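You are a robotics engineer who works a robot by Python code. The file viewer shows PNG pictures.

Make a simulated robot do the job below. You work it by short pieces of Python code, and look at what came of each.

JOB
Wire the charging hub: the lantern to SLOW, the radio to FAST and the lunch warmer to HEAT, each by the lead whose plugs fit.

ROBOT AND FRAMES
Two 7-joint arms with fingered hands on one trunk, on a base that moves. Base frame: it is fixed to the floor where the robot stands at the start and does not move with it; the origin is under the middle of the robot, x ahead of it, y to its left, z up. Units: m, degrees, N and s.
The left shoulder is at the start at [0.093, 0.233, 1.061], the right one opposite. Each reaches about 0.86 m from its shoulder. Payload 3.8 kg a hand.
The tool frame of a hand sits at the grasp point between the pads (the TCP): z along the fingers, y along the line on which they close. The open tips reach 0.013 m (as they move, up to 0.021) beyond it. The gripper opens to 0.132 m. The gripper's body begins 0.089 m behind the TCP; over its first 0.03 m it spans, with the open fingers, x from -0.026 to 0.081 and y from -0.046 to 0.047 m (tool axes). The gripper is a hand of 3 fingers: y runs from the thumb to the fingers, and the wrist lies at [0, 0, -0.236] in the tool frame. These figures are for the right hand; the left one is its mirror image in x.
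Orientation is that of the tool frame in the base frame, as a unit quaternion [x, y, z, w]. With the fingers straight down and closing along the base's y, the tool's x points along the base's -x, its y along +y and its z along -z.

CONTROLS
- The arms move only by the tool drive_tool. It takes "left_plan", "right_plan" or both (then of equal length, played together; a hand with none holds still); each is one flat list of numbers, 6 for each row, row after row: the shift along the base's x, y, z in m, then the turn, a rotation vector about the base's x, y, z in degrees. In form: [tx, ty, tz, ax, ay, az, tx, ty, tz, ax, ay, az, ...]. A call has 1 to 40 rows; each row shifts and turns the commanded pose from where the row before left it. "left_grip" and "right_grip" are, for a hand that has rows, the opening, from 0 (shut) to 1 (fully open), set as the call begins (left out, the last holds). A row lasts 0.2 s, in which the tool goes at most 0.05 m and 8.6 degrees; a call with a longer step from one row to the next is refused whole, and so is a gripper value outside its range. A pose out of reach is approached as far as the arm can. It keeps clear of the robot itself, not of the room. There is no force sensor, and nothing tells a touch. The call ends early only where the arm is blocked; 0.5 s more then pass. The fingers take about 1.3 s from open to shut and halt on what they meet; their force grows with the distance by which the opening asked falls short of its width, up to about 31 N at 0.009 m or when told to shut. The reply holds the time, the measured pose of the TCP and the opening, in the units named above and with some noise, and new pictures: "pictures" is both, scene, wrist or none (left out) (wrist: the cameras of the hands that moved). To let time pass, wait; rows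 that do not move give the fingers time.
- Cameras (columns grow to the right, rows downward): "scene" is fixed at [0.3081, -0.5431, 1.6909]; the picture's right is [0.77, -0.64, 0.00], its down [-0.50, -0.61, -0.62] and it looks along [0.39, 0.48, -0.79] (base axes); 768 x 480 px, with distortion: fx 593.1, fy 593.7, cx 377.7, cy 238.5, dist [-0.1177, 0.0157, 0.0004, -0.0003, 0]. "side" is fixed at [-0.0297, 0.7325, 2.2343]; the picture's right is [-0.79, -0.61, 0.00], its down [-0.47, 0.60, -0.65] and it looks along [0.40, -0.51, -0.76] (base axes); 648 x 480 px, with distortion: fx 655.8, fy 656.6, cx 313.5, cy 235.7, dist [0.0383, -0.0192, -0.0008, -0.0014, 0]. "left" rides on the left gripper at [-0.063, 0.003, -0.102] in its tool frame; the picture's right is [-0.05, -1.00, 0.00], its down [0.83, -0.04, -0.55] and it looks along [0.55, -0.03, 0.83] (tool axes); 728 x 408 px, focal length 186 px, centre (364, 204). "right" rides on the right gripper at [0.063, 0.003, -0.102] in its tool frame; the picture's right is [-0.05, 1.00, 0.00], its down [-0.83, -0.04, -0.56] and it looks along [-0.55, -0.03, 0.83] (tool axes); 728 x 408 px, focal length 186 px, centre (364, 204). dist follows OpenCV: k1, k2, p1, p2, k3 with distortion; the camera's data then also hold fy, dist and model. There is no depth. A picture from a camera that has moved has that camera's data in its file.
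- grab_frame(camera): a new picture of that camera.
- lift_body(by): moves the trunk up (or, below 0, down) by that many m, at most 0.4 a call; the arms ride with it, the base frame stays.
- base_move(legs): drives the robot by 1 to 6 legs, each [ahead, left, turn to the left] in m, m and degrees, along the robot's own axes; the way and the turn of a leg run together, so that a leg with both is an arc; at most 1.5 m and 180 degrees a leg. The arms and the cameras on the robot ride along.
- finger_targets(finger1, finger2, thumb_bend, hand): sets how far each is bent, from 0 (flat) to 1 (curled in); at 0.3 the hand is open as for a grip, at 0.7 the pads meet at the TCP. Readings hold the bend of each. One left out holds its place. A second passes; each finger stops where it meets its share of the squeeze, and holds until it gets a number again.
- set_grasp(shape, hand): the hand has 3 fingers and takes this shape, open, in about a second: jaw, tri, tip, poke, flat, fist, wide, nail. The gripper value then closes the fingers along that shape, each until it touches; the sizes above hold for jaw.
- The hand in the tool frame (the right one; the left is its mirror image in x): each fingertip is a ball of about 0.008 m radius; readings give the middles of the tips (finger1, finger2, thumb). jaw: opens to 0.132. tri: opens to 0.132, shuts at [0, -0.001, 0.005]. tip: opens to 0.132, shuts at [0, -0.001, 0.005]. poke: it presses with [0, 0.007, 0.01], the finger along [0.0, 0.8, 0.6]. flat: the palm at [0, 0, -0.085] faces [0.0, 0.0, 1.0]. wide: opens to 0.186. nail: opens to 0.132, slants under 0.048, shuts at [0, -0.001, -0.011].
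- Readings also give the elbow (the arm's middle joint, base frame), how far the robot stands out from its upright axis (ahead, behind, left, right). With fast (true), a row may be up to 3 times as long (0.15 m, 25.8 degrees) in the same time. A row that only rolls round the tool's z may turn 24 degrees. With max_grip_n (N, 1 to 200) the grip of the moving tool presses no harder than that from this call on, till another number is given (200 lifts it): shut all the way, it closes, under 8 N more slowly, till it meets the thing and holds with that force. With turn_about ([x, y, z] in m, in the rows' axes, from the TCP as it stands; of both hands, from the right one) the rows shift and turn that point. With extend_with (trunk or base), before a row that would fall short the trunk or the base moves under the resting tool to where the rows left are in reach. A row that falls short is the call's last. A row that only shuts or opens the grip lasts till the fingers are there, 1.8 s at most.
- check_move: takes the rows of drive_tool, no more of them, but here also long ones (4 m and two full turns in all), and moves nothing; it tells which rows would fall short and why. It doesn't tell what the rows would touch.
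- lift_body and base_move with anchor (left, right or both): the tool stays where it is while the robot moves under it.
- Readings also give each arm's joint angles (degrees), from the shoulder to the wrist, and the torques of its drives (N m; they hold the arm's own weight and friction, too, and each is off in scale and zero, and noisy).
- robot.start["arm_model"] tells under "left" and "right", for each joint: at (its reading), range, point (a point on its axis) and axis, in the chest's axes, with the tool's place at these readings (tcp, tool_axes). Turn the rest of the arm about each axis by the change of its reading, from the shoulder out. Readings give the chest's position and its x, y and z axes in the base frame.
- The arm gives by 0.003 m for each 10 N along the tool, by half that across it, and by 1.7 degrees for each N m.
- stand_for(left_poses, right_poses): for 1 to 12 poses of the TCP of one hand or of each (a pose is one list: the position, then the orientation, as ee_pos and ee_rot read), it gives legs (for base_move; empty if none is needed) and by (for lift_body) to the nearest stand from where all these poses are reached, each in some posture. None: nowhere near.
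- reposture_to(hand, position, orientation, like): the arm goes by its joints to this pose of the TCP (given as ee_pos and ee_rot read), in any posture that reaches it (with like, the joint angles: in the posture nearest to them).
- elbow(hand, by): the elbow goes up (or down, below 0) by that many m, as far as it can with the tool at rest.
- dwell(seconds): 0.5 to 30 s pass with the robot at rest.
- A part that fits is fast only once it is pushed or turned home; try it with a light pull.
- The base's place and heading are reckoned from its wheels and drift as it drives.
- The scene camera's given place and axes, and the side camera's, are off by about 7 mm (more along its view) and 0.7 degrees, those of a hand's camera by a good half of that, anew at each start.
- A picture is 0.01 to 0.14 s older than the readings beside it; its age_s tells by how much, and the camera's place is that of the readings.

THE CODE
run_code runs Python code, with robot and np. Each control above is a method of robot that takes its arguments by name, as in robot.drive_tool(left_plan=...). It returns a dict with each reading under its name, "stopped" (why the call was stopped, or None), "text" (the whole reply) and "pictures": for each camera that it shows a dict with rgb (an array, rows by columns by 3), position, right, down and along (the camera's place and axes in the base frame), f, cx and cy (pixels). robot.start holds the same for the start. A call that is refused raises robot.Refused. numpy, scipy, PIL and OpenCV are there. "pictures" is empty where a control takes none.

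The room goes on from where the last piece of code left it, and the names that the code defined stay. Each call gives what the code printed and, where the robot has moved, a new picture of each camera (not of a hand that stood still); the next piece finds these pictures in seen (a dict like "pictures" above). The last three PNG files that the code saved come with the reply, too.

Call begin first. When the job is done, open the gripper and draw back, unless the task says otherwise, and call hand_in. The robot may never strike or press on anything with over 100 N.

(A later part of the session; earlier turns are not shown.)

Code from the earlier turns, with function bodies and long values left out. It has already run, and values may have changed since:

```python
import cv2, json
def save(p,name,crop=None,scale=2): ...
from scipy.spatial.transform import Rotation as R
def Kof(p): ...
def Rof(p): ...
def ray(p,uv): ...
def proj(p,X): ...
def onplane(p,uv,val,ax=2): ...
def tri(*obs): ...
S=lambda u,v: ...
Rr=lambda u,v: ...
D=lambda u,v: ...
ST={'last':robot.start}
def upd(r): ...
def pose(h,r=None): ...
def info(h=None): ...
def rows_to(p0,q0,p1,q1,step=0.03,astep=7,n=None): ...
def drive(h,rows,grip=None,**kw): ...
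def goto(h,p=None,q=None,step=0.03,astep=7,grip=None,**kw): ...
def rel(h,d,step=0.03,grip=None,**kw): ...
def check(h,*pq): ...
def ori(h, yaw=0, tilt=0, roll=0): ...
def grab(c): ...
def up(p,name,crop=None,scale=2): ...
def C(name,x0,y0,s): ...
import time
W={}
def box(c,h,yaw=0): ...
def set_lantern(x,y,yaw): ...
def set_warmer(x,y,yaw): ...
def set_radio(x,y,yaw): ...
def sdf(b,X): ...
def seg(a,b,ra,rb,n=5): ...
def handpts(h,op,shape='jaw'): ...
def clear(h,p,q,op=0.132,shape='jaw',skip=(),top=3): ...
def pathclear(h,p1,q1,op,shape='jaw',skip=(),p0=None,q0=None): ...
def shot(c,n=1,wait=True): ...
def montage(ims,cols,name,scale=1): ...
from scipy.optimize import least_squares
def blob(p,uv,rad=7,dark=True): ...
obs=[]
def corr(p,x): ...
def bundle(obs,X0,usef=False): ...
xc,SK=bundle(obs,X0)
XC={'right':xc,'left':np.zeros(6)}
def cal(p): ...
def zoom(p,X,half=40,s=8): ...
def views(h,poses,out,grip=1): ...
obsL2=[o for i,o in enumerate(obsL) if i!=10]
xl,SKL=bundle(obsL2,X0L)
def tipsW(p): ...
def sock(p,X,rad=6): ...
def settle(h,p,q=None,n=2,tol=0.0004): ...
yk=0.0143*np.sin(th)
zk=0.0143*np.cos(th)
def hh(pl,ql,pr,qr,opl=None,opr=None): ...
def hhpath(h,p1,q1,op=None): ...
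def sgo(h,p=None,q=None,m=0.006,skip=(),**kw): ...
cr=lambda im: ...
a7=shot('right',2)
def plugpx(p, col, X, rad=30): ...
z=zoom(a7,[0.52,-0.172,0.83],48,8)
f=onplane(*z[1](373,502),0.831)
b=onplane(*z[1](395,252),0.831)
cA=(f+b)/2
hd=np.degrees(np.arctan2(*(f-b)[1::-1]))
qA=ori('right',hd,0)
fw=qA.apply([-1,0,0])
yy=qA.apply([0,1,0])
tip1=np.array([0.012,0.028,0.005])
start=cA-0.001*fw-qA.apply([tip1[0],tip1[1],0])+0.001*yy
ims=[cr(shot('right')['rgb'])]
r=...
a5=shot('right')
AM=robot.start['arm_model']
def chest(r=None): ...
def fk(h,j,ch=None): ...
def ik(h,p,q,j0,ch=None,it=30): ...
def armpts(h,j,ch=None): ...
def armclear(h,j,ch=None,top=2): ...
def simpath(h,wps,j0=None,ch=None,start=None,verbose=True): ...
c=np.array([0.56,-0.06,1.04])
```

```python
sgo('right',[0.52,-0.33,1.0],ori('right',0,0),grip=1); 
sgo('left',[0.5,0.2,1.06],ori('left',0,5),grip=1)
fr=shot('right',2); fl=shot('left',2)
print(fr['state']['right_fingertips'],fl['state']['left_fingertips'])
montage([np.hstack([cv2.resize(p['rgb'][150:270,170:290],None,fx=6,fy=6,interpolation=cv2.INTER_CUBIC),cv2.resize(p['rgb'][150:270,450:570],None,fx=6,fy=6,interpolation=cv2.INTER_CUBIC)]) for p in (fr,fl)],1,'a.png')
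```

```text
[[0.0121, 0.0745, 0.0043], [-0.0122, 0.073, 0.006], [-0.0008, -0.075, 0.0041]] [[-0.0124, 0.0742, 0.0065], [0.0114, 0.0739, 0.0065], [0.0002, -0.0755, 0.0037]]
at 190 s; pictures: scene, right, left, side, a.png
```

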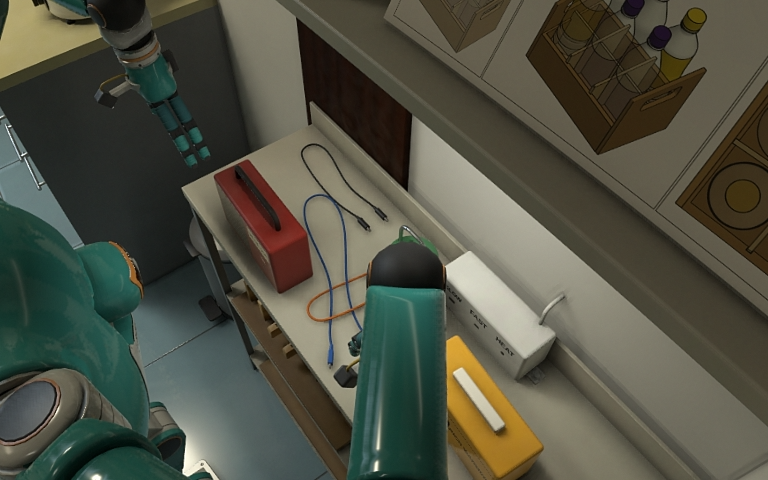

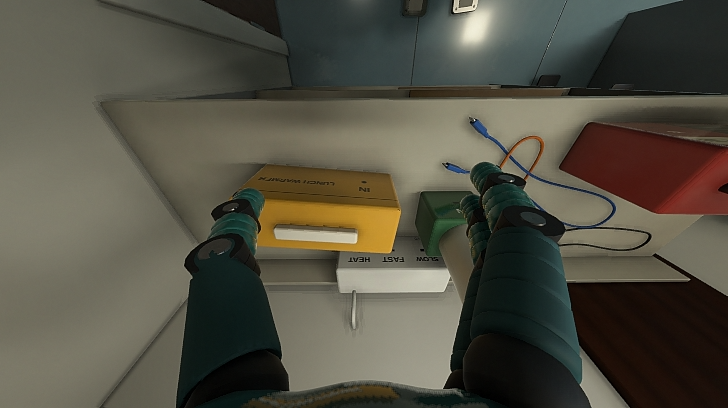

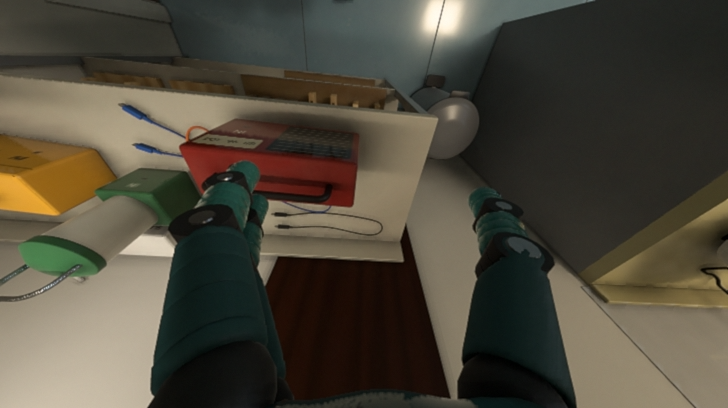

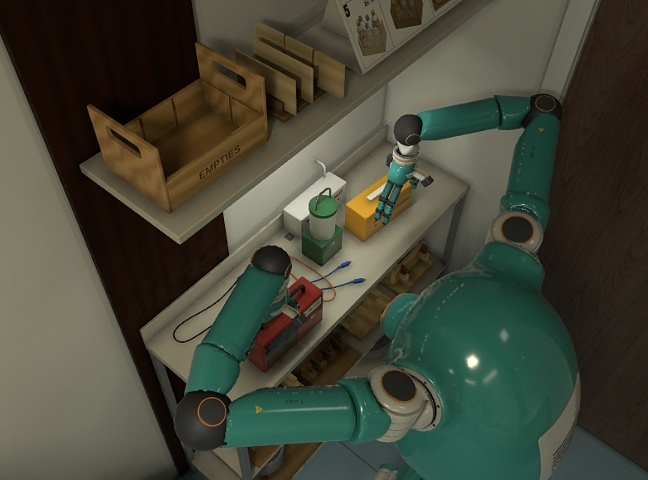

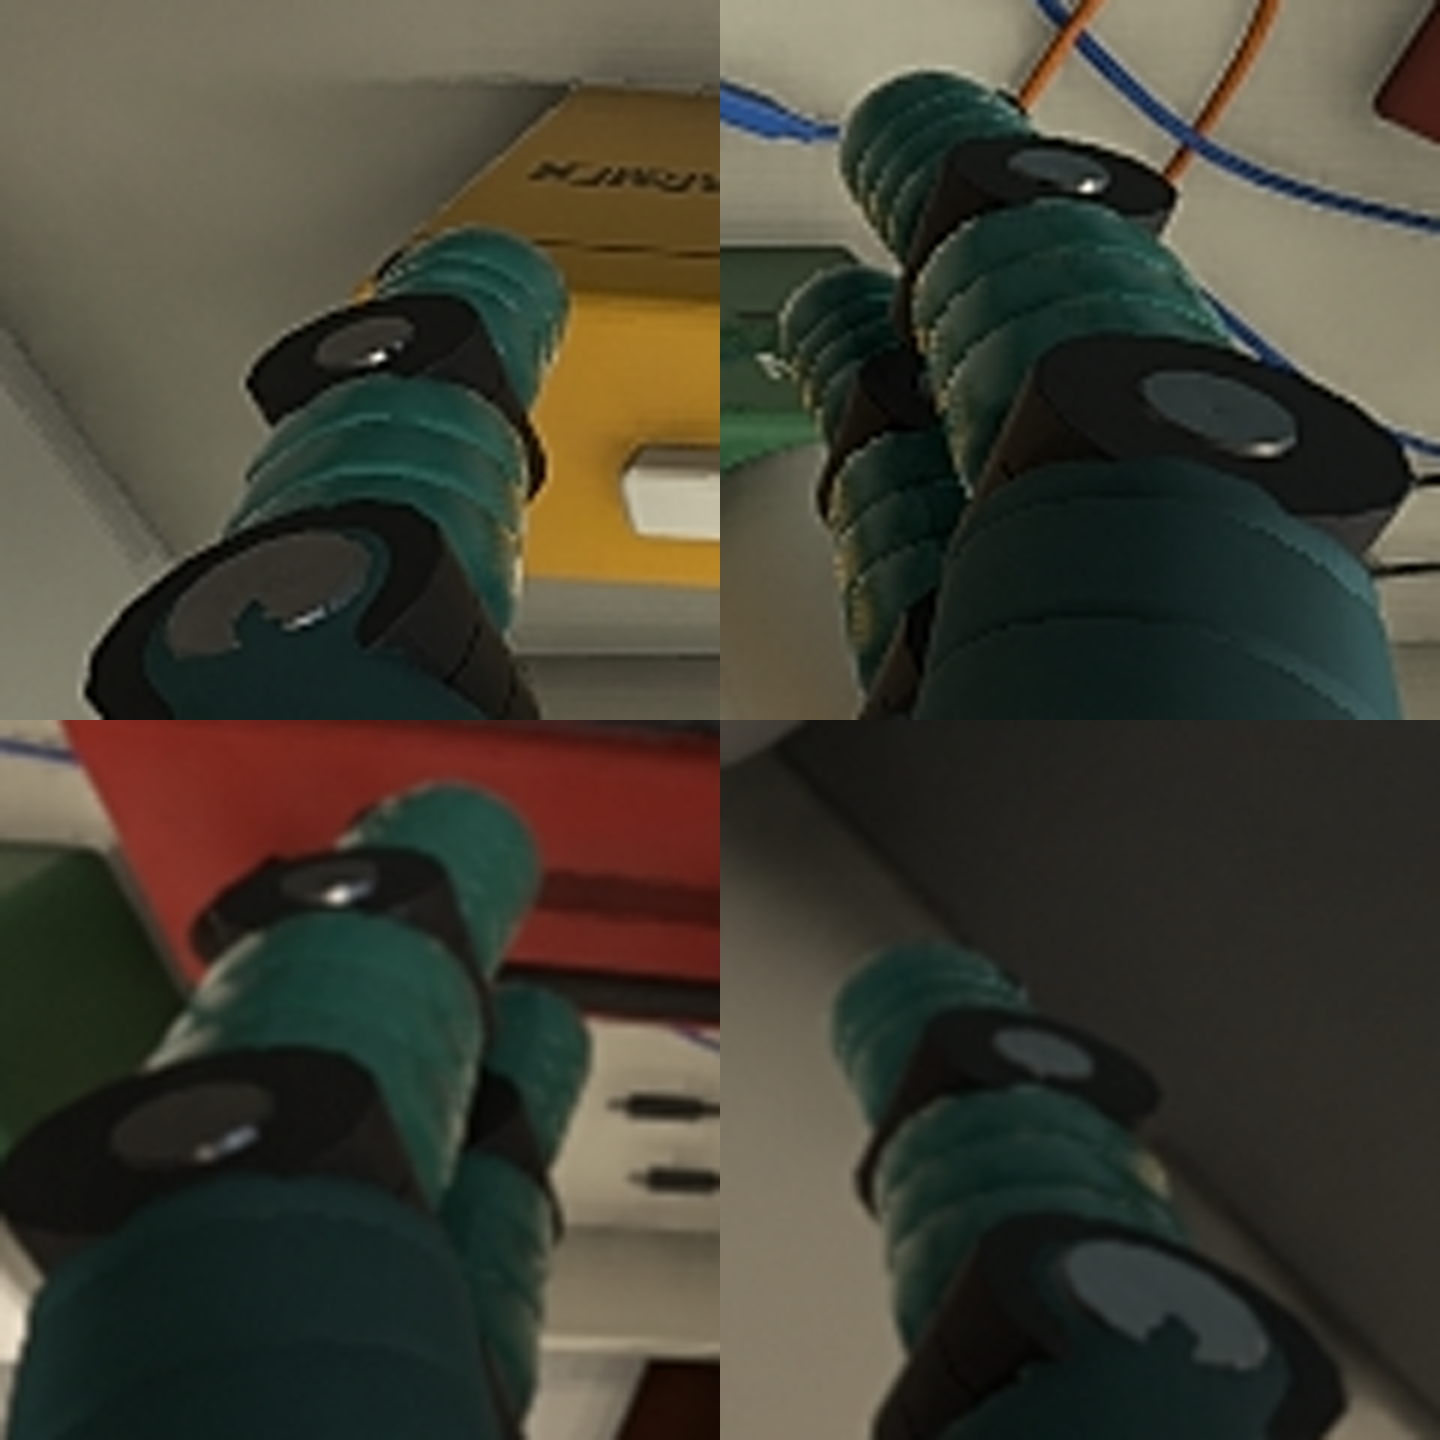

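```python
def fp(u,v): 
    v=v%720; return np.array([(170 if u<720 else 450)+(u%720+.5)/6-.5,150+(v+.5)/6-.5])
FE=[(0.009,fp(365,347),fp(1043,1053)),(0.011,fp(265,595),fp(1168,1305)),(0.021,fp(1057,172),fp(327,880)),(0.022,fp(1220,412),fp(193,1122))]
def totool(p,X): t,q=p['tcp']; return q.inv().apply(np.array(X)-t)
def fromtool(p,X): t,q=p['tcp']; return t+q.apply(np.array(X))
ks=['W','L','F','H','R']; X00=dict(SK); X00['R']=SKL['R']
def res(x):
    xr,xl_=x[:6],x[6:12]; Xs=x[12:27].reshape(5,3); off=x[27:30]; r=[]
    for p,k,uv in obs: r+=list(proj(corr(p,xr),Xs[ks.index(k)])[0]-uv)
    for p,k,uv in obsL2: r+=list(proj(corr(p,xl_),Xs[ks.index(k)]+off)[0]-uv)
    for xx,ur,ul in FE:
        pr=corr(fr,xr); o,v=ray(pr,ur); o=totool(fr,o); v=fr['tcp'][1].inv().apply(v); X=o+v*(xx-o[0])/v[0]; X[0]*=-1
        r+=list((proj(corr(fl,xl_),fromtool(fl,X))[0]-ul)*0.5)
    return np.r_[r,xr[:3]*100,xr[3:]*50,xl_[:3]*100,xl_[3:]*50,off*300]
s=least_squares(res,np.r_[np.zeros(12),np.ravel([X00[k] for k in ks]),0,0,0],loss='soft_l1',f_scale=0.5,x_scale=0.001)
print(s.x[:3]*1000,np.degrees(s.x[3:6]),s.x[6:9]*1000,np.degrees(s.x[9:12]),s.x[12:27].reshape(5,3),s.x[27:]*1000,np.sqrt(np.mean(s.fun**2)),s.fun[-23:-15])
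XC['right']=s.x[:6]; XC['left']=s.x[6:12]; SK={k:s.x[12+3*i:15+3*i] for i,k in enumerate(ks)}
ch_low=(np.array([0.1857,-0.0015,1.0498]),np.array([[0.8749,0.0023,-0.4844],[-0.0026,1.0,0.0],[0.4844,0.0013,0.8749]]).T)
wp=[([0.58,-0.06,1.03],ori('left',0,15)),([0.72,-0.08,0.92],ori('left',0,10)),([0.76,-0.08,0.836],ori('left',0,8))]
simpath('left',wp)
j0,e=ik('left',*pose('left'),ST['last']['left_joint angles'],ch_low); simpath('left',wp,j0,ch_low)
pp=cal(fr); print('wall',[onplane(pp,uv,0.8185) for uv in [(280,263),(600,255)]],[onplane(pp,uv,0.87) for uv in [(280,287),(600,281)]])
```

```text
[-0.9293 -2.7312  1.9027] [-0.1528  0.4683 -0.1794] [-2.3321  2.6426  4.1829] [0.3181 0.2588 0.5861] [[ 0.5762 -0.3312  0.8608]
 [ 0.62   -0.1916  0.8606]
 [ 0.7195 -0.2872  0.8611]
 [ 0.7176 -0.3474  0.8604]
 [ 0.519   0.0221  0.8619]] [1.3918 1.1183 2.1281] 0.48166576567181846 [-0.0353  0.1716 -0.0386 -0.6083  0.7396  0.4413 -0.7418  0.1427]
left [ 0.58 -0.06  1.03] j [120.  32. -79.  99.  92. -86.   3.] err 0.000 arm (0.046, 'shelf') hand [(0.0492, 'shelf')] elb [0.5  0.24 1.27]
left [ 0.72 -0.08  0.92] j [109.  14. -84.  53.  90. -78. -29.] err 0.000 arm (0.049, 'shelf') hand [(0.0207, 'ltop')] elb [0.51 0.16 1.18]
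left [ 0.76  -0.08   0.836] j [102.  -0. -86.  21.  92. -73. -47.] err 0.009 arm (0.028, 'wall') hand [(0.0014, 'table')] elb [0.48 0.1  1.12]
left [ 0.58 -0.06  1.03] j [142.  37. -71.  98. 102. -98.   3.] err 0.000 arm (0.054, 'shelf') hand [(0.0492, 'shelf')] elb [0.52 0.23 1.21]
left [ 0.72 -0.08  0.92] j [131.  26. -79.  66.  93. -90. -21.] err 0.000 arm (0.052, 'shelf') hand [(0.0207, 'ltop')] elb [0.54 0.19 1.13]
left [ 0.76  -0.08   0.836] j [124.  19. -81.  51.  90. -83. -31.] err 0.000 arm (0.021, 'wall') hand [(0.0014, 'table')] elb [0.55 0.16 1.08]
wall [array([ 0.802 , -0.5365,  0.8185]), array([0.814 , 0.1946, 0.8185])] [array([ 0.8163, -0.5217,  0.87  ]), array([0.8326, 0.1537, 0.87  ])]
at 190 s; pictures: none, as the robot has not moved
```

```python
W['wall']=box([0.92,0,1],[0.1,2,2],-1); W['splash']=box([0.82,-0.17,0.82],[0.014,0.52,0.052],-1); W['table']=box([0.645,-0.17,0.7685],[0.163,0.5,0.05],-1.5)
def sgo(h,p=None,q=None,m=0.006,skip=(),am=0.01,**kw):
    p0,q0=pose(h); p=p0 if p is None else np.array(p,float); q=q0 if q is None else q
    op=max(ST['last'][h+'_opening'],(kw.get('grip') or 0)*0.132)
    c=pathclear(h,p,q,op,ST['last'][h+'_shape'],skip)
    if c[0]<m: raise Exception('too close %s'%(c,))
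    d=hhpath(h,p,q,op)
    if d<m and 'hand' not in skip: raise Exception('too close to other hand %.4f'%d)
    j,we,worst=simpath(h,[(p,q)],verbose=False)
    if we>0.004 or (worst[0]<am and worst[1] not in skip): raise Exception('arm: err %.3f %s %s'%(we,worst,j.round(0)))
    r=goto(h,p,q,**kw)
    a=armclear(h,ST['last'][h+'_joint angles'])[0]
    if a[0]<0.015: print('arm near',a)
    return r
sgo('right',[0.55,-0.38,1.0],ori('right',0,0),grip=0.3)
r=upd(robot.lift_body(by=-0.075,anchor='both')); print(r['chest position'],r['chest axes'])
sgo('left',[0.56,0.05,1.05],ori('left',0,15),grip=0.35)
sgo('left',[0.6,-0.06,1.02],ori('left',0,15))
sgo('left',[0.72,-0.075,0.92],ori('left',0,10)); o1=shot('left',2)
sgo('left',[0.745,-0.05,0.875],ori('left',-35,10)); o2=shot('left',2)
sgo('left',[0.755,-0.08,0.865],ori('left',0,5)); o3=shot('left',2); info('left')
zs=[zoom(c,[0.76,-0.095,0.83],40,6) for c in [o1,o2,o3]]
montage([z[0] for z in zs],3,'a.png')
```

```text
[0.1798, 0.0005, 1.0783] [[0.8957, 0.0024, -0.4447], [-0.0026, 1.0, 0.0], [0.4447, 0.0012, 0.8957]]
goto err left [ 0.0011 -0.0011 -0.0027] 0.581251581044422
goto err left [-0.0017  0.0028 -0.004 ] 0.34613020748138495
goto err left [ 0.0031 -0.0001 -0.0007] 0.45609902500815386
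left pos [ 0.7579 -0.0798  0.864 ] z [ 0.0839  0.0001 -0.9965] y [ 0.002  -1.      0.0001] open 0.0472 bend [0.56, 0.56, 0.56] 
   j [122.0, 14.8, -78.9, 42.7, 91.6, -86.7, -36.0] elb [0.5356, 0.1403, 1.1002] t 202.3
at 202 s; pictures: scene, right, left, side, a.png
```

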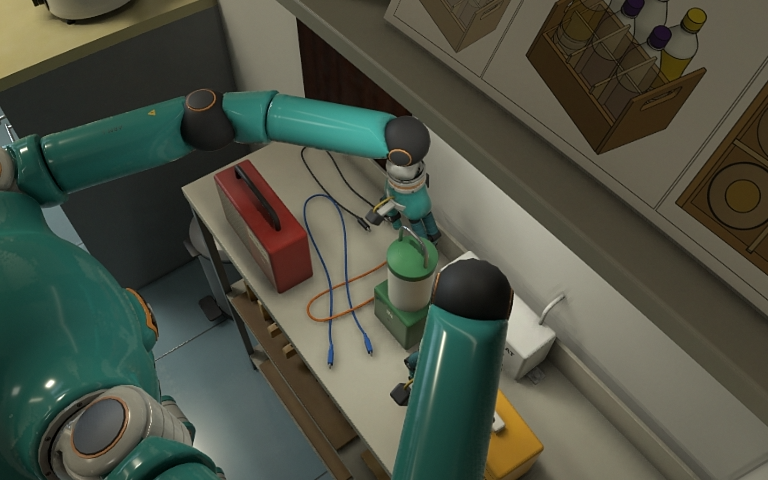

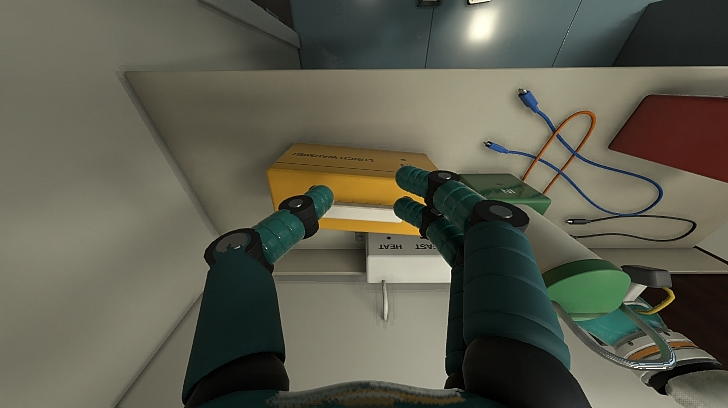

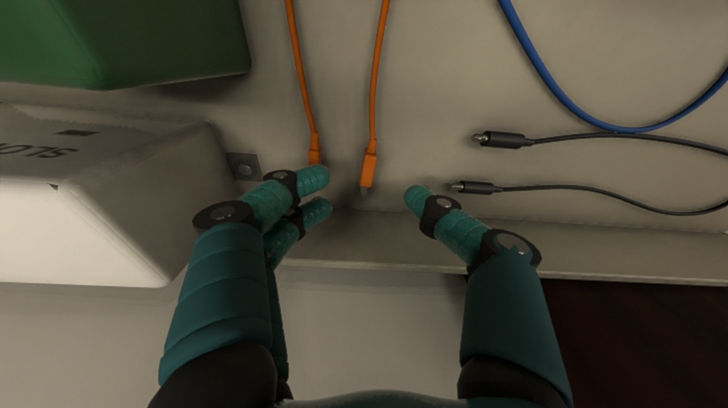

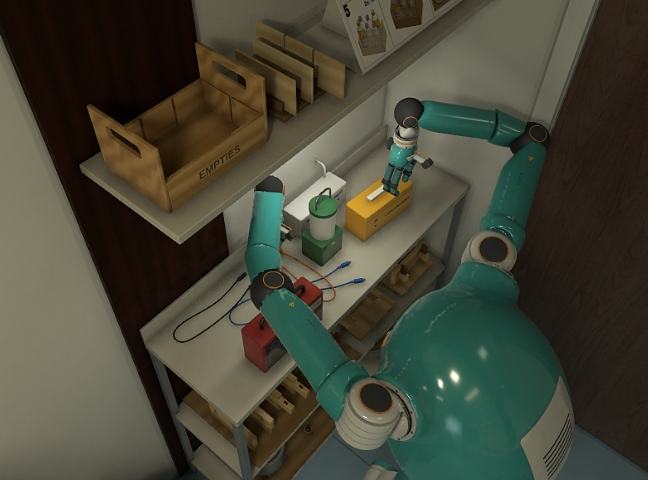

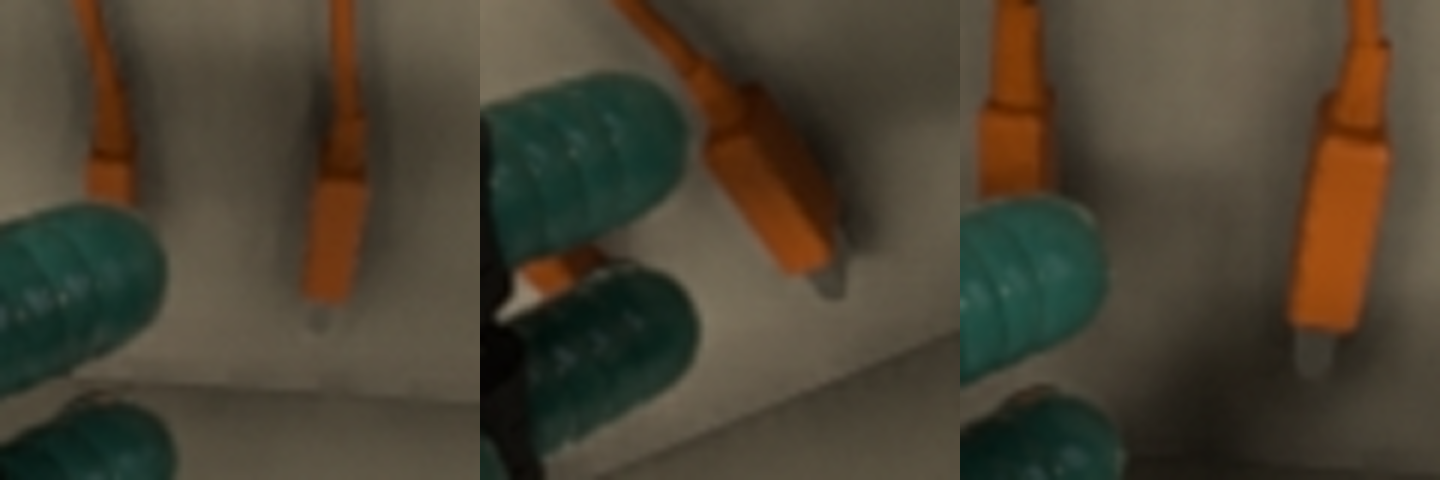

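```python
z0,z1,z2=[z[1] for z in zs]
f=tri(z0(326,303),z1(808,270),z2(1323,331)); b=tri(z0(341,180),z1(728,146),z2(1353,143)); t=tri(z0(318,335),z1(832,297),z2(1313,379)); sr=tri(z0(349,118),z1(700,66),z2(1368,45))
print(f,b,t,sr,np.linalg.norm(f[0]-b[0]),sep='\n')
print('thick',np.linalg.norm(onplane(*z2(1320,143),b[0][2])-onplane(*z2(1388,150),b[0][2])),np.linalg.norm(onplane(*z2(1294,355),t[0][2])-onplane(*z2(1334,358),t[0][2])))
save(o3,'a.png',(30,100,150,180),10)
```

```text
(array([ 0.764, -0.08 ,  0.842]), [[0.1, -0.0], [0.5, 0.8], [-0.1, -1.1]])
(array([ 0.7414, -0.0779,  0.8384]), [[0.1, 0.4], [0.2, 0.1], [-0.3, -0.7]])
(array([ 0.7719, -0.0811,  0.8407]), [[0.3, -0.4], [0.6, 1.4], [-0.4, -1.3]])
(array([ 0.7327, -0.0767,  0.8318]), [[0.4, -0.3], [0.3, 0.7], [-0.4, -0.4]])
0.02295417507046697
thick 0.007783579267376224 0.005094919167448285
at 202 s; pictures: a.png
```

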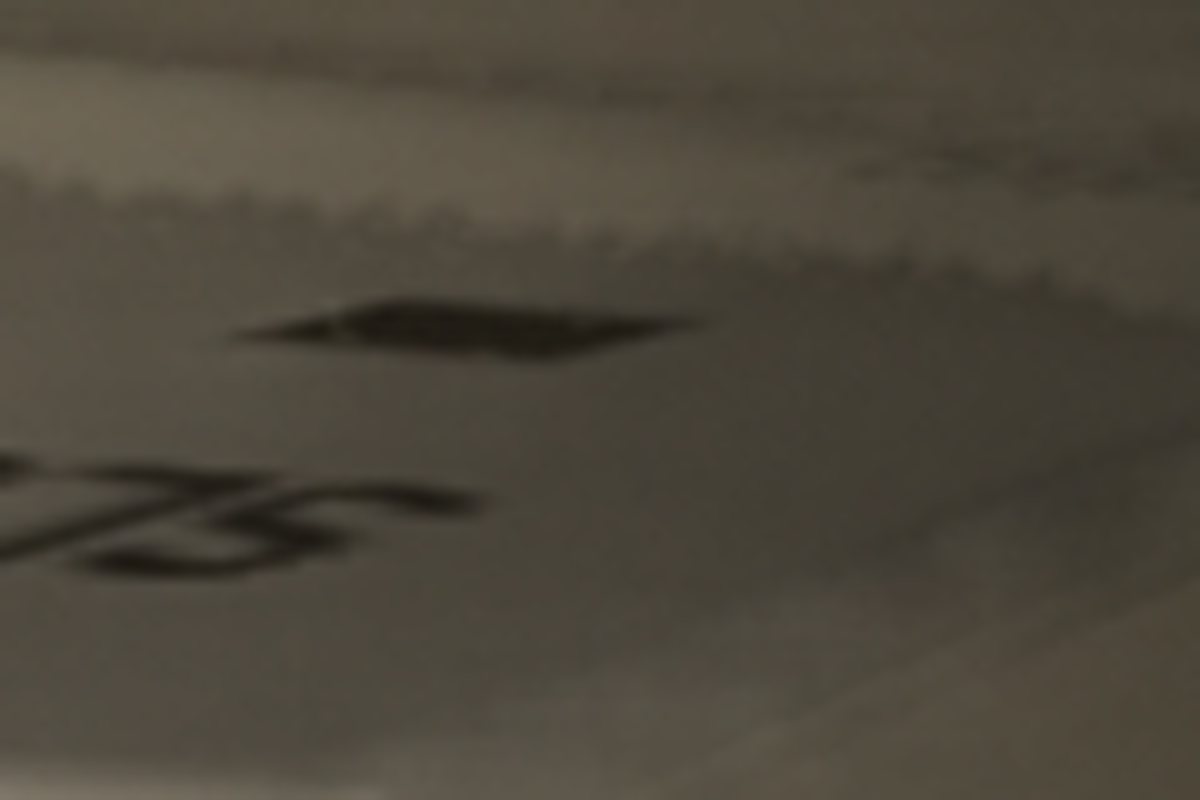

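```python
def touchdown(h,maxd=0.014,back=0.001):
    z0=pose(h)[0][2]; zc=z0; log=[]
    while z0-zc<maxd:
        r=drive(h,[[0,0,-0.001,0,0,0],[0]*6]); zc-=0.001; z=pose(h)[0][2]; log.append((round(zc,4),z))
        if z-zc>0.0028 and len(log)>2 and log[-3][1]-z<0.0007: break
    print(log); zt=z
    drive(h,[[0,0,(zt+back-zc),0,0,0],[0]*6,[0]*6]); print('touch',zt,'now',pose(h)[0]); return zt
f=onplane(*z2(1323,331),0.8365); b=onplane(*z2(1353,143),0.8365); hd=np.degrees(np.arctan2(*(f-b)[1::-1])); print(f,b,hd,np.linalg.norm(f-b))
qO=ori('left',hd,3); fw=(f-b)/np.linalg.norm(f-b)
g=f-0.003*fw; g[2]=0.855
sgo('left',g,qO,grip=0.19,m=0.002,am=0.0)
g[2]=0.843; print(settle('left',g,qO))
o4=shot('left',2)
def overlay_tips(p,im,x0,y0,s):
    pp=cal(p)
    for X in tipsW(p):
        a=np.linspace(0,6.28,40); o=np.array(pp['position']); d=X-o; d/=np.linalg.norm(d); e1=np.cross(d,[0.3,0.1,1]); e1/=np.linalg.norm(e1); e2=np.cross(d,e1)
        uv=proj(pp,X+0.008*(np.outer(np.cos(a),e1)+np.outer(np.sin(a),e2)))
        cv2.polylines(im,[((uv-[x0,y0]+.5)*s-.5).astype(np.int32)],True,(255,255,0),1)
def hv(p,s=6,tips=False,box=(314,140,414,250)):
    im=cv2.resize(p['rgb'][box[1]:box[3],box[0]:box[2]],None,fx=s,fy=s,interpolation=cv2.INTER_CUBIC)
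    if tips: overlay_tips(p,im,box[0],box[1],s)
    return im
def hvp(p,s=6,box=(314,140,414,250)):
    w=(box[2]-box[0])*s; h=(box[3]-box[1])*s
    return lambda u,v:(cal(p),(box[0]+(u%w+.5)/s-.5,box[1]+(v%h+.5)/s-.5))
save(hv(o4,6,True),'a.png',None,1)
```

```text
[ 0.7685 -0.0797  0.8365] [ 0.7427 -0.0776  0.8365] -4.609558387137337 0.02584717908965258
[-0.0004  0.0003  0.0009]
at 206 s; pictures: scene, left, side, a.png
```

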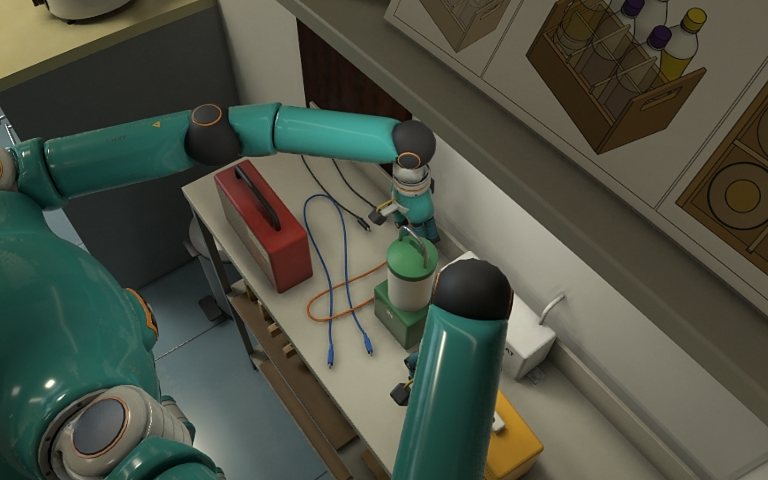

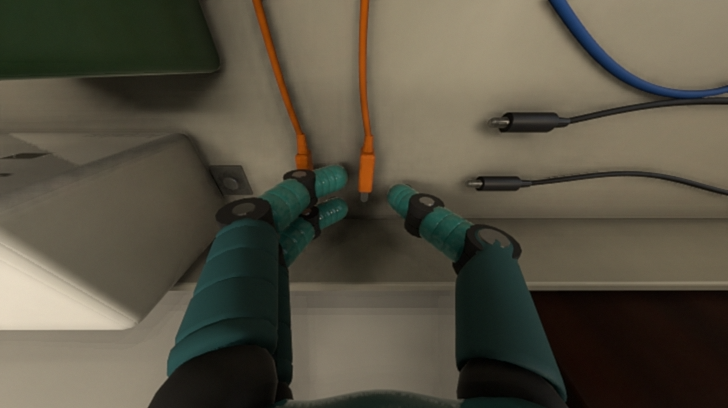

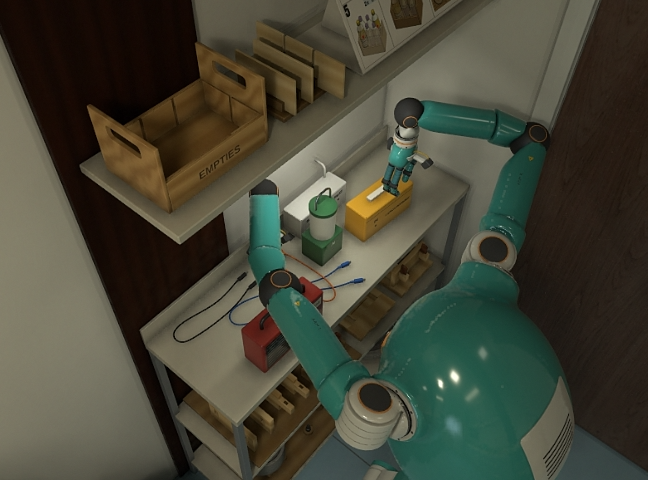

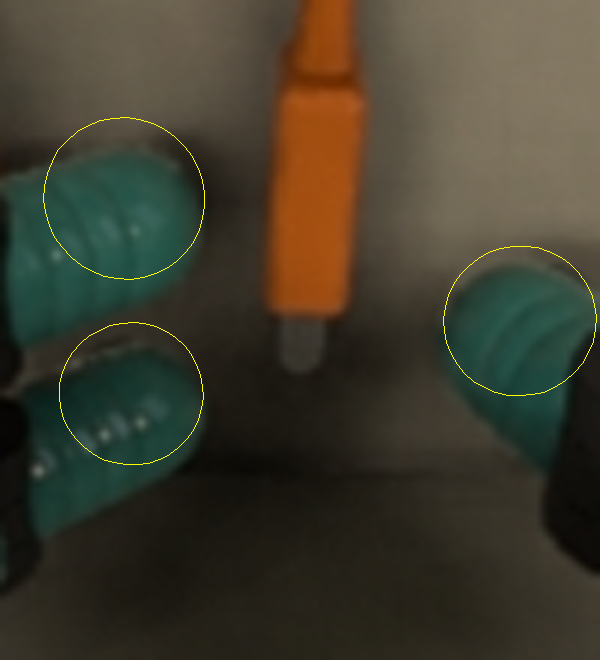

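```python
rel('left',-0.003*fw+np.array([0,-0.0008,0]),0.002)
TZL=touchdown('left')
o5=shot('left',2); save(hv(o5,6,True),'a.png',None,1)
```

```text
[(np.float64(0.8437), np.float64(0.8441)), (np.float64(0.8427), np.float64(0.8426)), (np.float64(0.8417), np.float64(0.8418)), (np.float64(0.8407), np.float64(0.8395)), (np.float64(0.8397), np.float64(0.8401)), (np.float64(0.8387), np.float64(0.8396)), (np.float64(0.8377), np.float64(0.8386)), (np.float64(0.8367), np.float64(0.8386)), (np.float64(0.8357), np.float64(0.8357)), (np.float64(0.8347), np.float64(0.8354)), (np.float64(0.8337), np.float64(0.835)), (np.float64(0.8327), np.float64(0.8354)), (np.float64(0.8317), np.float64(0.8354))]
touch 0.8354 now [ 0.7614 -0.0813  0.8366]
at 215 s; pictures: scene, left, side, a.png
```

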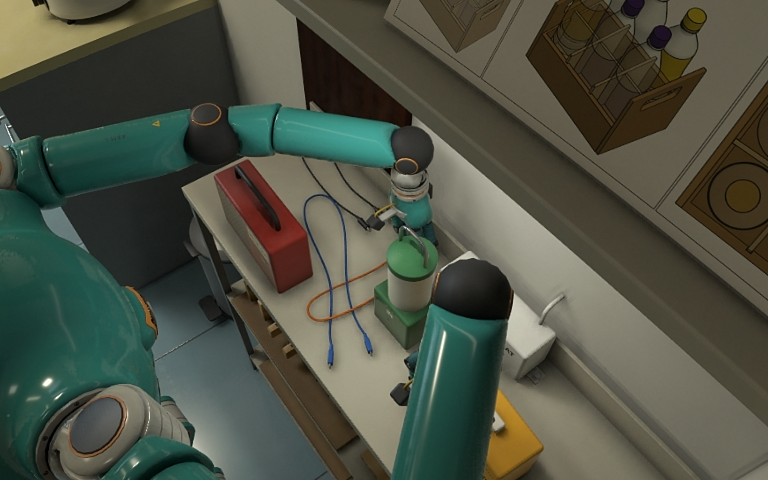

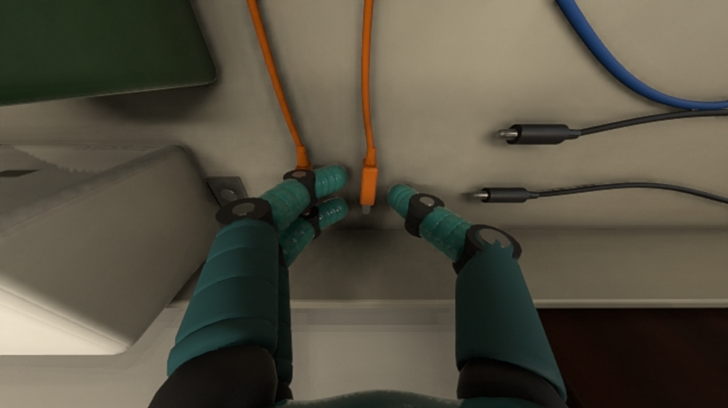

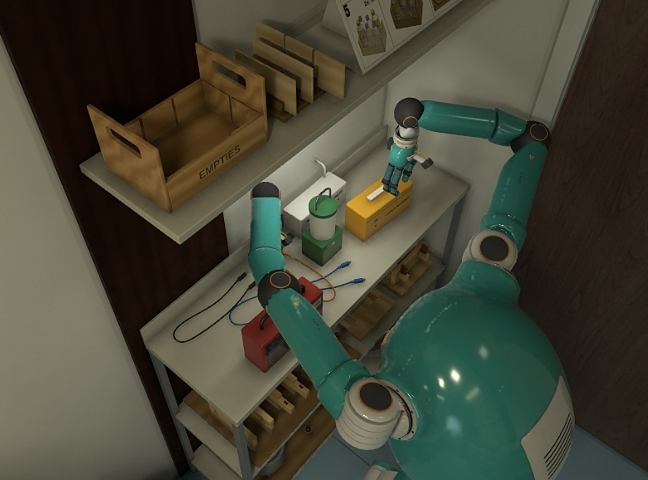

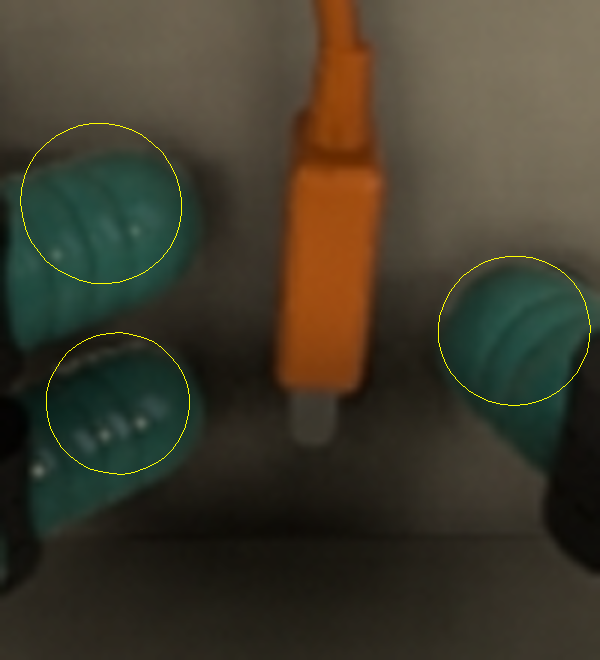

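```python
rel('left',0.0015*fw,0.002)
def grip(h,g,n=None,rows=1,pics=None):
    kw={'max_grip_n':n} if n else {}
    r=drive(h,[[0]*6]*rows,g,**kw); r=upd(robot.dwell(seconds=0.6)); print('grip',r[h+'_opening'],r[h+'_fingertips'],r[h+'_bend']); return r
grip('left',0,12)
o6=shot('left',2)
rel('left',[-0.005,0,0.04],0.008)
o7=shot('left',2); print(o7['state']['left_opening'])
montage([hv(o6),hv(o7)],2,'a.png')
```

```text
grip 0.0046 [[-0.0119, 0.0093, 0.0052], [0.0126, 0.0091, 0.0051], [-0.0001, -0.0098, 0.0049]] [0.69, 0.69, 0.69]
0.0047
at 220 s; pictures: scene, left, side, a.png
```

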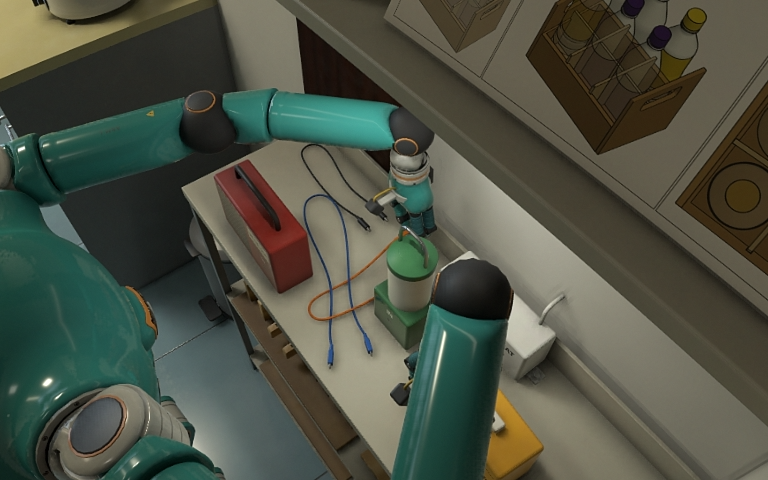

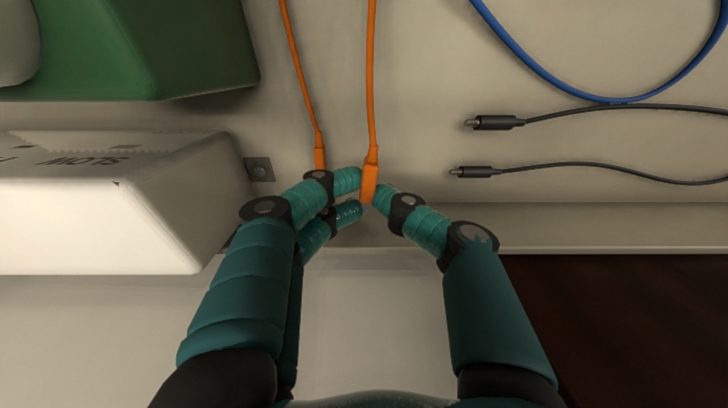

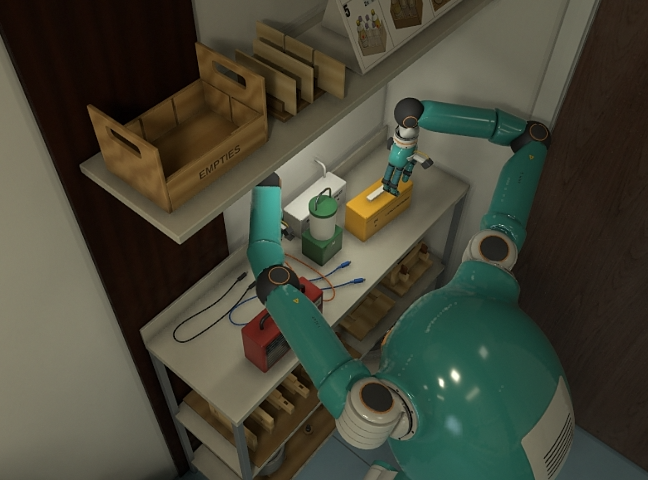

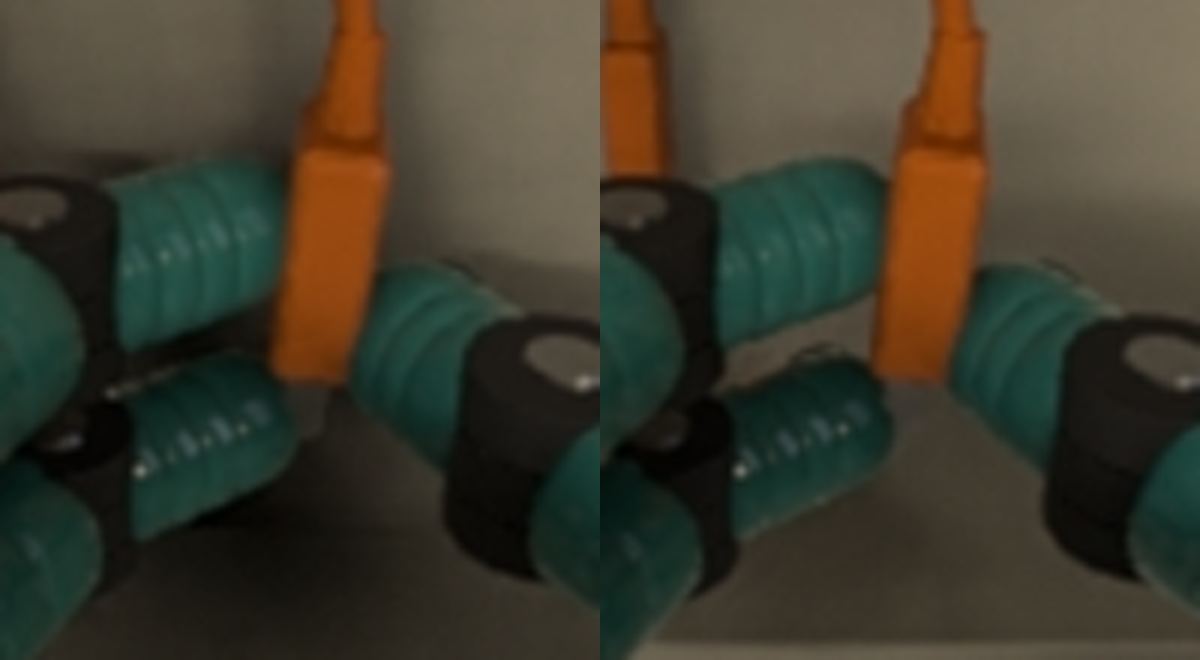

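```python
MLR=R.from_matrix(np.array([[-1,0,0],[0,0,1],[0,1,0]]).T)
def Rfrom(qL,tilt=12): return qL*MLR*R.from_euler('y',-tilt,degrees=True)
print((ori('right',0,12).inv()*ori('right',0,0)*R.from_euler('y',-12,degrees=True)).magnitude())
def torsoclear(h,j,ch=None):
    c,M=ch or chest(); p,q,pts,ax=fk(h,j,ch); s=handpts(h,0.02); X=np.vstack([np.c_[q.apply(s[:,:3])+p,s[:,3]],armpts(h,j,ch)[9:]])
    L=(X[:,:3]-c)@M; L[:,2]-=np.clip(L[:,2],-0.35,0.0)
    return float((np.linalg.norm(L,axis=1)-0.17-X[:,3]).min())
def margin(h,j): rg=np.array(AM[h]['range']); return float(np.minimum(j-rg[:,0],rg[:,1]-j).min())
def track(h,p0,q0,j,wps,ch=None,n=6):
    we=0
    for p1,q1 in wps:
        rv=(q1*q0.inv()).as_rotvec()
        for t in np.linspace(0,1,n+1)[1:]:
            j,e=ik(h,p0+(np.array(p1)-p0)*t,R.from_rotvec(rv*t)*q0,j,ch,it=12); we=max(we,e)
        p0,q0=np.array(p1),q1
    return j,we
t0=time.time(); out=[]
jL=ST['last']['left_joint angles']; jR=ST['last']['right_joint angles']
for c in [np.array([0.54,-0.06,1.02])]:
  for psi in [-180,-150,-120,-90,120,150]:
    for phi in [0,35,70]:
      for rho in [20,45,70]:
        qL=R.from_euler('z',psi,degrees=True)*R.from_euler('y',phi,degrees=True)*R.from_euler('x',rho,degrees=True)*ori('left'); qR=Rfrom(qL)
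        res_=[]
        for h,q,j0 in [('left',qL,jL),('right',qR,jR)]:
            best=None
            for ps in ([psi,psi+360] if psi<0 else [psi,psi-360]):
                if abs(ps)>250: continue
                j,we=track(h,*pose(h),j0,[(c,ori(h,ps/2)),(c,ori(h,ps)),(c,q)],n=3)
                sc=(we<0.003,margin(h,j))
                if best is None or sc>best[0]: best=(sc,j,ps,we)
            j=best[1]; res_.append((best[2],round(best[3],3),round(margin(h,j)),armclear(h,j)[0],clear(h,c,q,0.02)[0],round(torsoclear(h,j),3),j.round(0)))
        if res_[0][1]<0.01 and res_[1][1]<0.01: print(psi,phi,rho,*res_,sep='\n   ')
print(time.time()-t0)
```

```text
0.0
-180
   0
   20
   (180, np.float64(0.0), 9, (0.05, 'shelf'), (0.0494, 'shelf'), 0.162, array([ 160.,   50., -108.,  109.,  137.,  -52.,  163.]))
   (-180, np.float64(0.0), 1, (0.034, 'lhandle'), (0.0041, 'lhandle'), 0.182, array([ 97.,  87., -66., 119., 163., -48., 106.]))
-180
   0
   45
   (180, np.float64(0.0), 16, (0.086, 'shelf'), (0.0296, 'rhandle'), 0.158, array([ 148.,   65., -105.,  122.,  135.,  -29.,  156.]))
   (-180, np.float64(0.0), 17, (0.081, 'lhandle'), (0.0136, 'lhandle'), 0.183, array([128.,  82., -87., 117., 147., -57., 134.]))
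-180
   0
   70
   (180, np.float64(0.0), 15, (0.073, 'rhandle'), (0.01, 'rhandle'), 0.161, array([117.,  73., -85., 129., 141., -13., 134.]))
   (-180, np.float64(0.0), 19, (0.045, 'shelf'), (0.0411, 'shelf'), 0.183, array([142.,  69., -93., 111., 137., -73., 153.]))
-150
   0
   20
   (-150, np.float64(0.0), 21, (0.079, 'shelf'), (0.0554, 'rhandle'), 0.131, array([ 119.,   40.,  -52.,  115.,   93.,  -94., -138.]))
   (-150, np.float64(0.0), 1, (-0.014, 'lhandle'), (-0.0356, 'lhandle'), 0.181, array([103.,  67., -68.,  95., 163., -82.,  98.]))
-150
   0
   45
   (-150, np.float64(0.0), 9, (0.13, 'rhandle'), (0.0445, 'rhandle'), 0.087, array([ 106.,   51.,  -47.,  135.,   73.,  -77., -132.]))
   (-150, np.float64(0.0), 11, (0.066, 'lhandle'), (0.0158, 'lhandle'), 0.179, array([126.,  68., -86.,  98., 153., -81., 108.]))
-150
   35
   20
   (-150, np.float64(0.0), 8, (0.079, 'shelf'), (0.06, 'radio'), 0.027, array([ 134.,   31.,  -68.,  123.,   77., -107., -128.]))
   (-150, np.float64(0.0), 6, (0.001, 'lhandle'), (-0.0122, 'lhandle'), 0.174, array([ 98.,  76., -62., 107., 158., -68.,  70.]))
-150
   35
   45
   (-150, np.float64(0.0), 1, (0.119, 'shelf'), (0.0486, 'rhandle'), -0.01, array([ 123.,   42.,  -66.,  143.,   52.,  -96., -128.]))
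   (-150, np.float64(0.0), 22, (0.086, 'lhandle'), (0.0458, 'ltop'), 0.161, array([123.,  84., -81., 120., 142., -54.,  92.]))
-150
   70
   20
   (-150, np.float64(0.0), 1, (0.077, 'shelf'), (0.0569, 'radio'), -0.054, array([ 154.,   14.,  -93.,  125.,   69., -114., -115.]))
   (-150, np.float64(0.0), 4, (0.025, 'lhandle'), (0.0134, 'lhandle'), 0.165, array([ 88.,  83., -56., 117., 160., -52.,  34.]))
-120
   0
   20
   (-120, np.float64(0.0), 17, (0.098, 'shelf'), (0.061, 'radio'), 0.106, array([ 126.,   38.,  -58.,  115.,   91.,  -98., -104.]))
   (-120, np.float64(0.0), 3, (-0.026, 'lhandle'), (0.0134, 'wall'), 0.178, array([ 110.,   47.,  -73.,   72.,  161., -112.,   87.]))
-120
   0
   45
   (-120, np.float64(0.0), 8, (0.107, 'shelf'), (0.0554, 'radio'), 0.02, array([125.,  42., -63., 136.,  66., -93., -89.]))
   (-120, np.float64(0.0), 11, (0.064, 'lhandle'), (0.0433, 'lhandle'), 0.174, array([ 129.,   52.,  -89.,   82.,  153., -102.,   86.]))
-120
   35
   20
   (-120, np.float64(0.0), 3, (0.065, 'shelf'), (0.0642, 'radio'), 0.066, array([ 144.,   22.,  -77.,  107.,   90., -112., -105.]))
   (-120, np.float64(0.0), 1, (-0.005, 'lhandle'), (-0.017, 'lhandle'), 0.176, array([113.,  58., -78.,  83., 163., -97.,  52.]))
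-120
   35
   45
   (-120, np.float64(0.0), 4, (0.066, 'shelf'), (0.0582, 'radio'), -0.028, array([ 140.,   26.,  -78.,  129.,   68., -111.,  -96.]))
   (-120, np.float64(0.0), 14, (0.063, 'lhandle'), (0.0171, 'lhandle'), 0.169, array([121.,  70., -79., 101., 150., -79.,  65.]))
-120
   70
   20
   (-120, np.float64(0.0), 0, (0.119, 'shelf'), (0.0599, 'radio'), 0.026, array([ 161.,    2., -101.,   97.,   95., -115., -111.]))
   (-120, np.float64(0.0), 6, (-0.023, 'lhandle'), (-0.0393, 'lhandle'), 0.175, array([ 95.,  62., -57.,  92., 158., -87.,  28.]))
-120
   70
   45
   (-120, np.float64(0.0), 2, (0.098, 'shelf'), (0.0543, 'radio'), -0.046, array([ 159.,    9.,  -99.,  121.,   74., -113., -103.]))
   (-120, np.float64(0.0), 5, (0.022, 'lhandle'), (0.0085, 'lhandle'), 0.166, array([104.,  83., -70., 114., 159., -57.,  31.]))
-120
   70
   70
   (-120, np.float64(0.0), 2, (0.079, 'shelf'), (0.0447, 'radio'), -0.089, array([ 157.,   15., -106.,  141.,   46., -113.,  -98.]))
   (-120, np.float64(0.0), 9, (0.075, 'rwall'), (0.0465, 'ltop'), 0.144, array([114.,  95., -78., 135., 137., -30.,  59.]))
-90
   0
   45
   (-90, np.float64(0.0), 9, (0.064, 'shelf'), (0.0592, 'radio'), 0.007, array([ 139.,   30.,  -74.,  125.,   75., -106.,  -58.]))
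   (-90, np.float64(0.0), 1, (0.06, 'shelf'), (0.0562, 'radio'), 0.173, array([ 141.,   37., -106.,   73.,  153., -114.,   55.]))
-90
   0
   70
   (-90, np.float64(0.0), 1, (0.065, 'shelf'), (0.0518, 'radio'), -0.07, array([ 149.,   19.,  -91.,  132.,   61., -114.,  -38.]))
   (-90, np.float64(0.0), 11, (0.041, 'shelf'), (0.0411, 'shelf'), 0.155, array([ 141.,   46.,  -90.,   92.,  133., -104.,   73.]))
-90
   35
   45
   (-90, np.float64(0.0), 0, (0.074, 'shelf'), (0.0637, 'radio'), 0.037, array([ 151.,   15.,  -86.,  106.,   88., -115.,  -79.]))
   (-90, np.float64(0.0), 14, (0.056, 'lhandle'), (0.0472, 'lhandle'), 0.175, array([ 124.,   54.,  -81.,   84.,  150., -101.,   44.]))
-90
   35
   70
   (-90, np.float64(0.0), 1, (0.087, 'shelf'), (0.0549, 'radio'), -0.048, array([ 157.,   11.,  -96.,  122.,   72., -114.,  -66.]))
   (-90, np.float64(0.0), 26, (0.057, 'shelf'), (0.0522, 'shelf'), 0.162, array([129.,  67., -80., 105., 138., -81.,  58.]))
-90
   70
   20
   (-90, np.float64(0.0), 1, (0.132, 'ltop'), (0.0584, 'ltop'), 0.031, array([ 169.,  -14., -125.,   65.,  127., -114., -120.]))
   (-90, np.float64(0.0), 0, (-0.03, 'lhandle'), (0.009, 'wall'), 0.182, array([ 111.,   45.,  -74.,   70.,  162., -115.,   11.]))
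-90
   70
   45
   (-90, np.float64(0.0), 1, (0.158, 'shelf'), (0.0592, 'radio'), 0.019, array([ 169.,   -5., -110.,   92.,  104., -109., -105.]))
   (-90, np.float64(0.0), 5, (0.004, 'lhandle'), (-0.0186, 'lhandle'), 0.176, array([109.,  63., -71.,  91., 159., -89.,  18.]))
-90
   70
   70
   (-90, np.float64(0.0), 1, (0.126, 'shelf'), (0.052, 'radio'), -0.033, array([ 164.,    1., -104.,  115.,   79., -114.,  -94.]))
   (-90, np.float64(0.0), 10, (0.031, 'lhandle'), (0.015, 'lhandle'), 0.168, array([107.,  81., -70., 112., 154., -61.,  27.]))
120
   0
   70
   (120, np.float64(0.0), 10, (0.042, 'wall'), (0.0324, 'rhandle'), 0.18, array([108.,  37., -63.,  71., 154., -95.,  96.]))
   (120, np.float64(0.0), 15, (0.085, 'shelf'), (0.0713, 'radio'), 0.139, array([ 118.,   70.,  -56.,  129.,  105.,  -80., -122.]))
120
   35
   70
   (120, np.float64(0.0), 15, (0.039, 'rhandle'), (0.0368, 'radio'), 0.175, array([ 98.,  41., -53.,  83., 149., -84.,  69.]))
   (120, np.float64(0.0), 11, (0.067, 'shelf'), (0.0704, 'radio'), 0.069, array([ 136.,   50.,  -71.,  129.,   95., -104., -110.]))
120
   70
   70
   (120, np.float64(0.0), 17, (0.015, 'rhandle'), (0.0303, 'rhandle'), 0.17, array([ 87.,  41., -43.,  88., 147., -77.,  38.]))
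   (120, np.float64(0.0), 0, (0.054, 'shelf'), (0.0577, 'rhandle'), -0.005, array([ 153.,   28.,  -94.,  126.,   93., -115., -104.]))
150
   0
   45
   (150, np.float64(0.0), 32, (0.096, 'shelf'), (0.0302, 'rhandle'), 0.181, array([115.,  54., -64., 102., 132., -68., 132.]))
   (150, np.float64(0.0), 4, (0.091, 'rwall'), (0.0491, 'lhandle'), 0.167, array([  94.,   84.,  -41.,  135.,  108.,  -55., -168.]))
150
   0
   70
   (150, np.float64(0.0), 19, (0.063, 'rhandle'), (0.0109, 'rhandle'), 0.184, array([ 97.,  54., -55., 102., 145., -61., 116.]))
   (150, np.float64(0.0), 13, (0.057, 'shelf'), (0.0483, 'lhandle'), 0.165, array([ 112.,   68.,  -51.,  120.,  114.,  -84., -159.]))
150
   35
   70
   (150, np.float64(0.0), 28, (0.049, 'rhandle'), (0.0086, 'rhandle'), 0.164, array([ 88.,  58., -48., 112., 136., -48.,  90.]))
   (150, np.float64(0.0), 7, (0.099, 'shelf'), (0.0677, 'rhandle'), 0.079, array([ 127.,   60.,  -61.,  137.,   90.,  -95., -142.]))
7.939918279647827
at 220 s; pictures: none, as the robot has not moved
```

```python
sgo('left',[0.72,-0.07,0.95],ori('left',-10,8),step=0.02)
sgo('left',[0.62,-0.06,1.0],ori('left',-45,5),step=0.02)
sgo('left',[0.55,-0.06,1.02],ori('left',-90,0),step=0.02)
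simpath('right',[([0.52,-0.3,1.05],ori('right',45,10)),([0.53,-0.16,1.04],ori('right',85,40))])
print(hh(*pose('left'),np.array([0.53,-0.16,1.04]),ori('right',85,40),opr=0.1))
```

```text
goto err left [-0.0011  0.0039  0.0009] 0.1810843126070883
right [ 0.52 -0.3   1.05] j [130. 107. -71. 125. 120. -95. -84.] err 0.000 arm (0.051, 'shelf') hand [(0.0578, 'shelf')] elb [ 0.29 -0.53  1.19]
right [ 0.53 -0.16  1.04] j [ 123.  104.  -75.  127.  137.  -61. -127.] err 0.000 arm (0.058, 'rwall') hand [(0.0581, 'ltop')] elb [ 0.32 -0.53  1.18]
0.06569086786606579
at 226 s; pictures: scene, left, side
```

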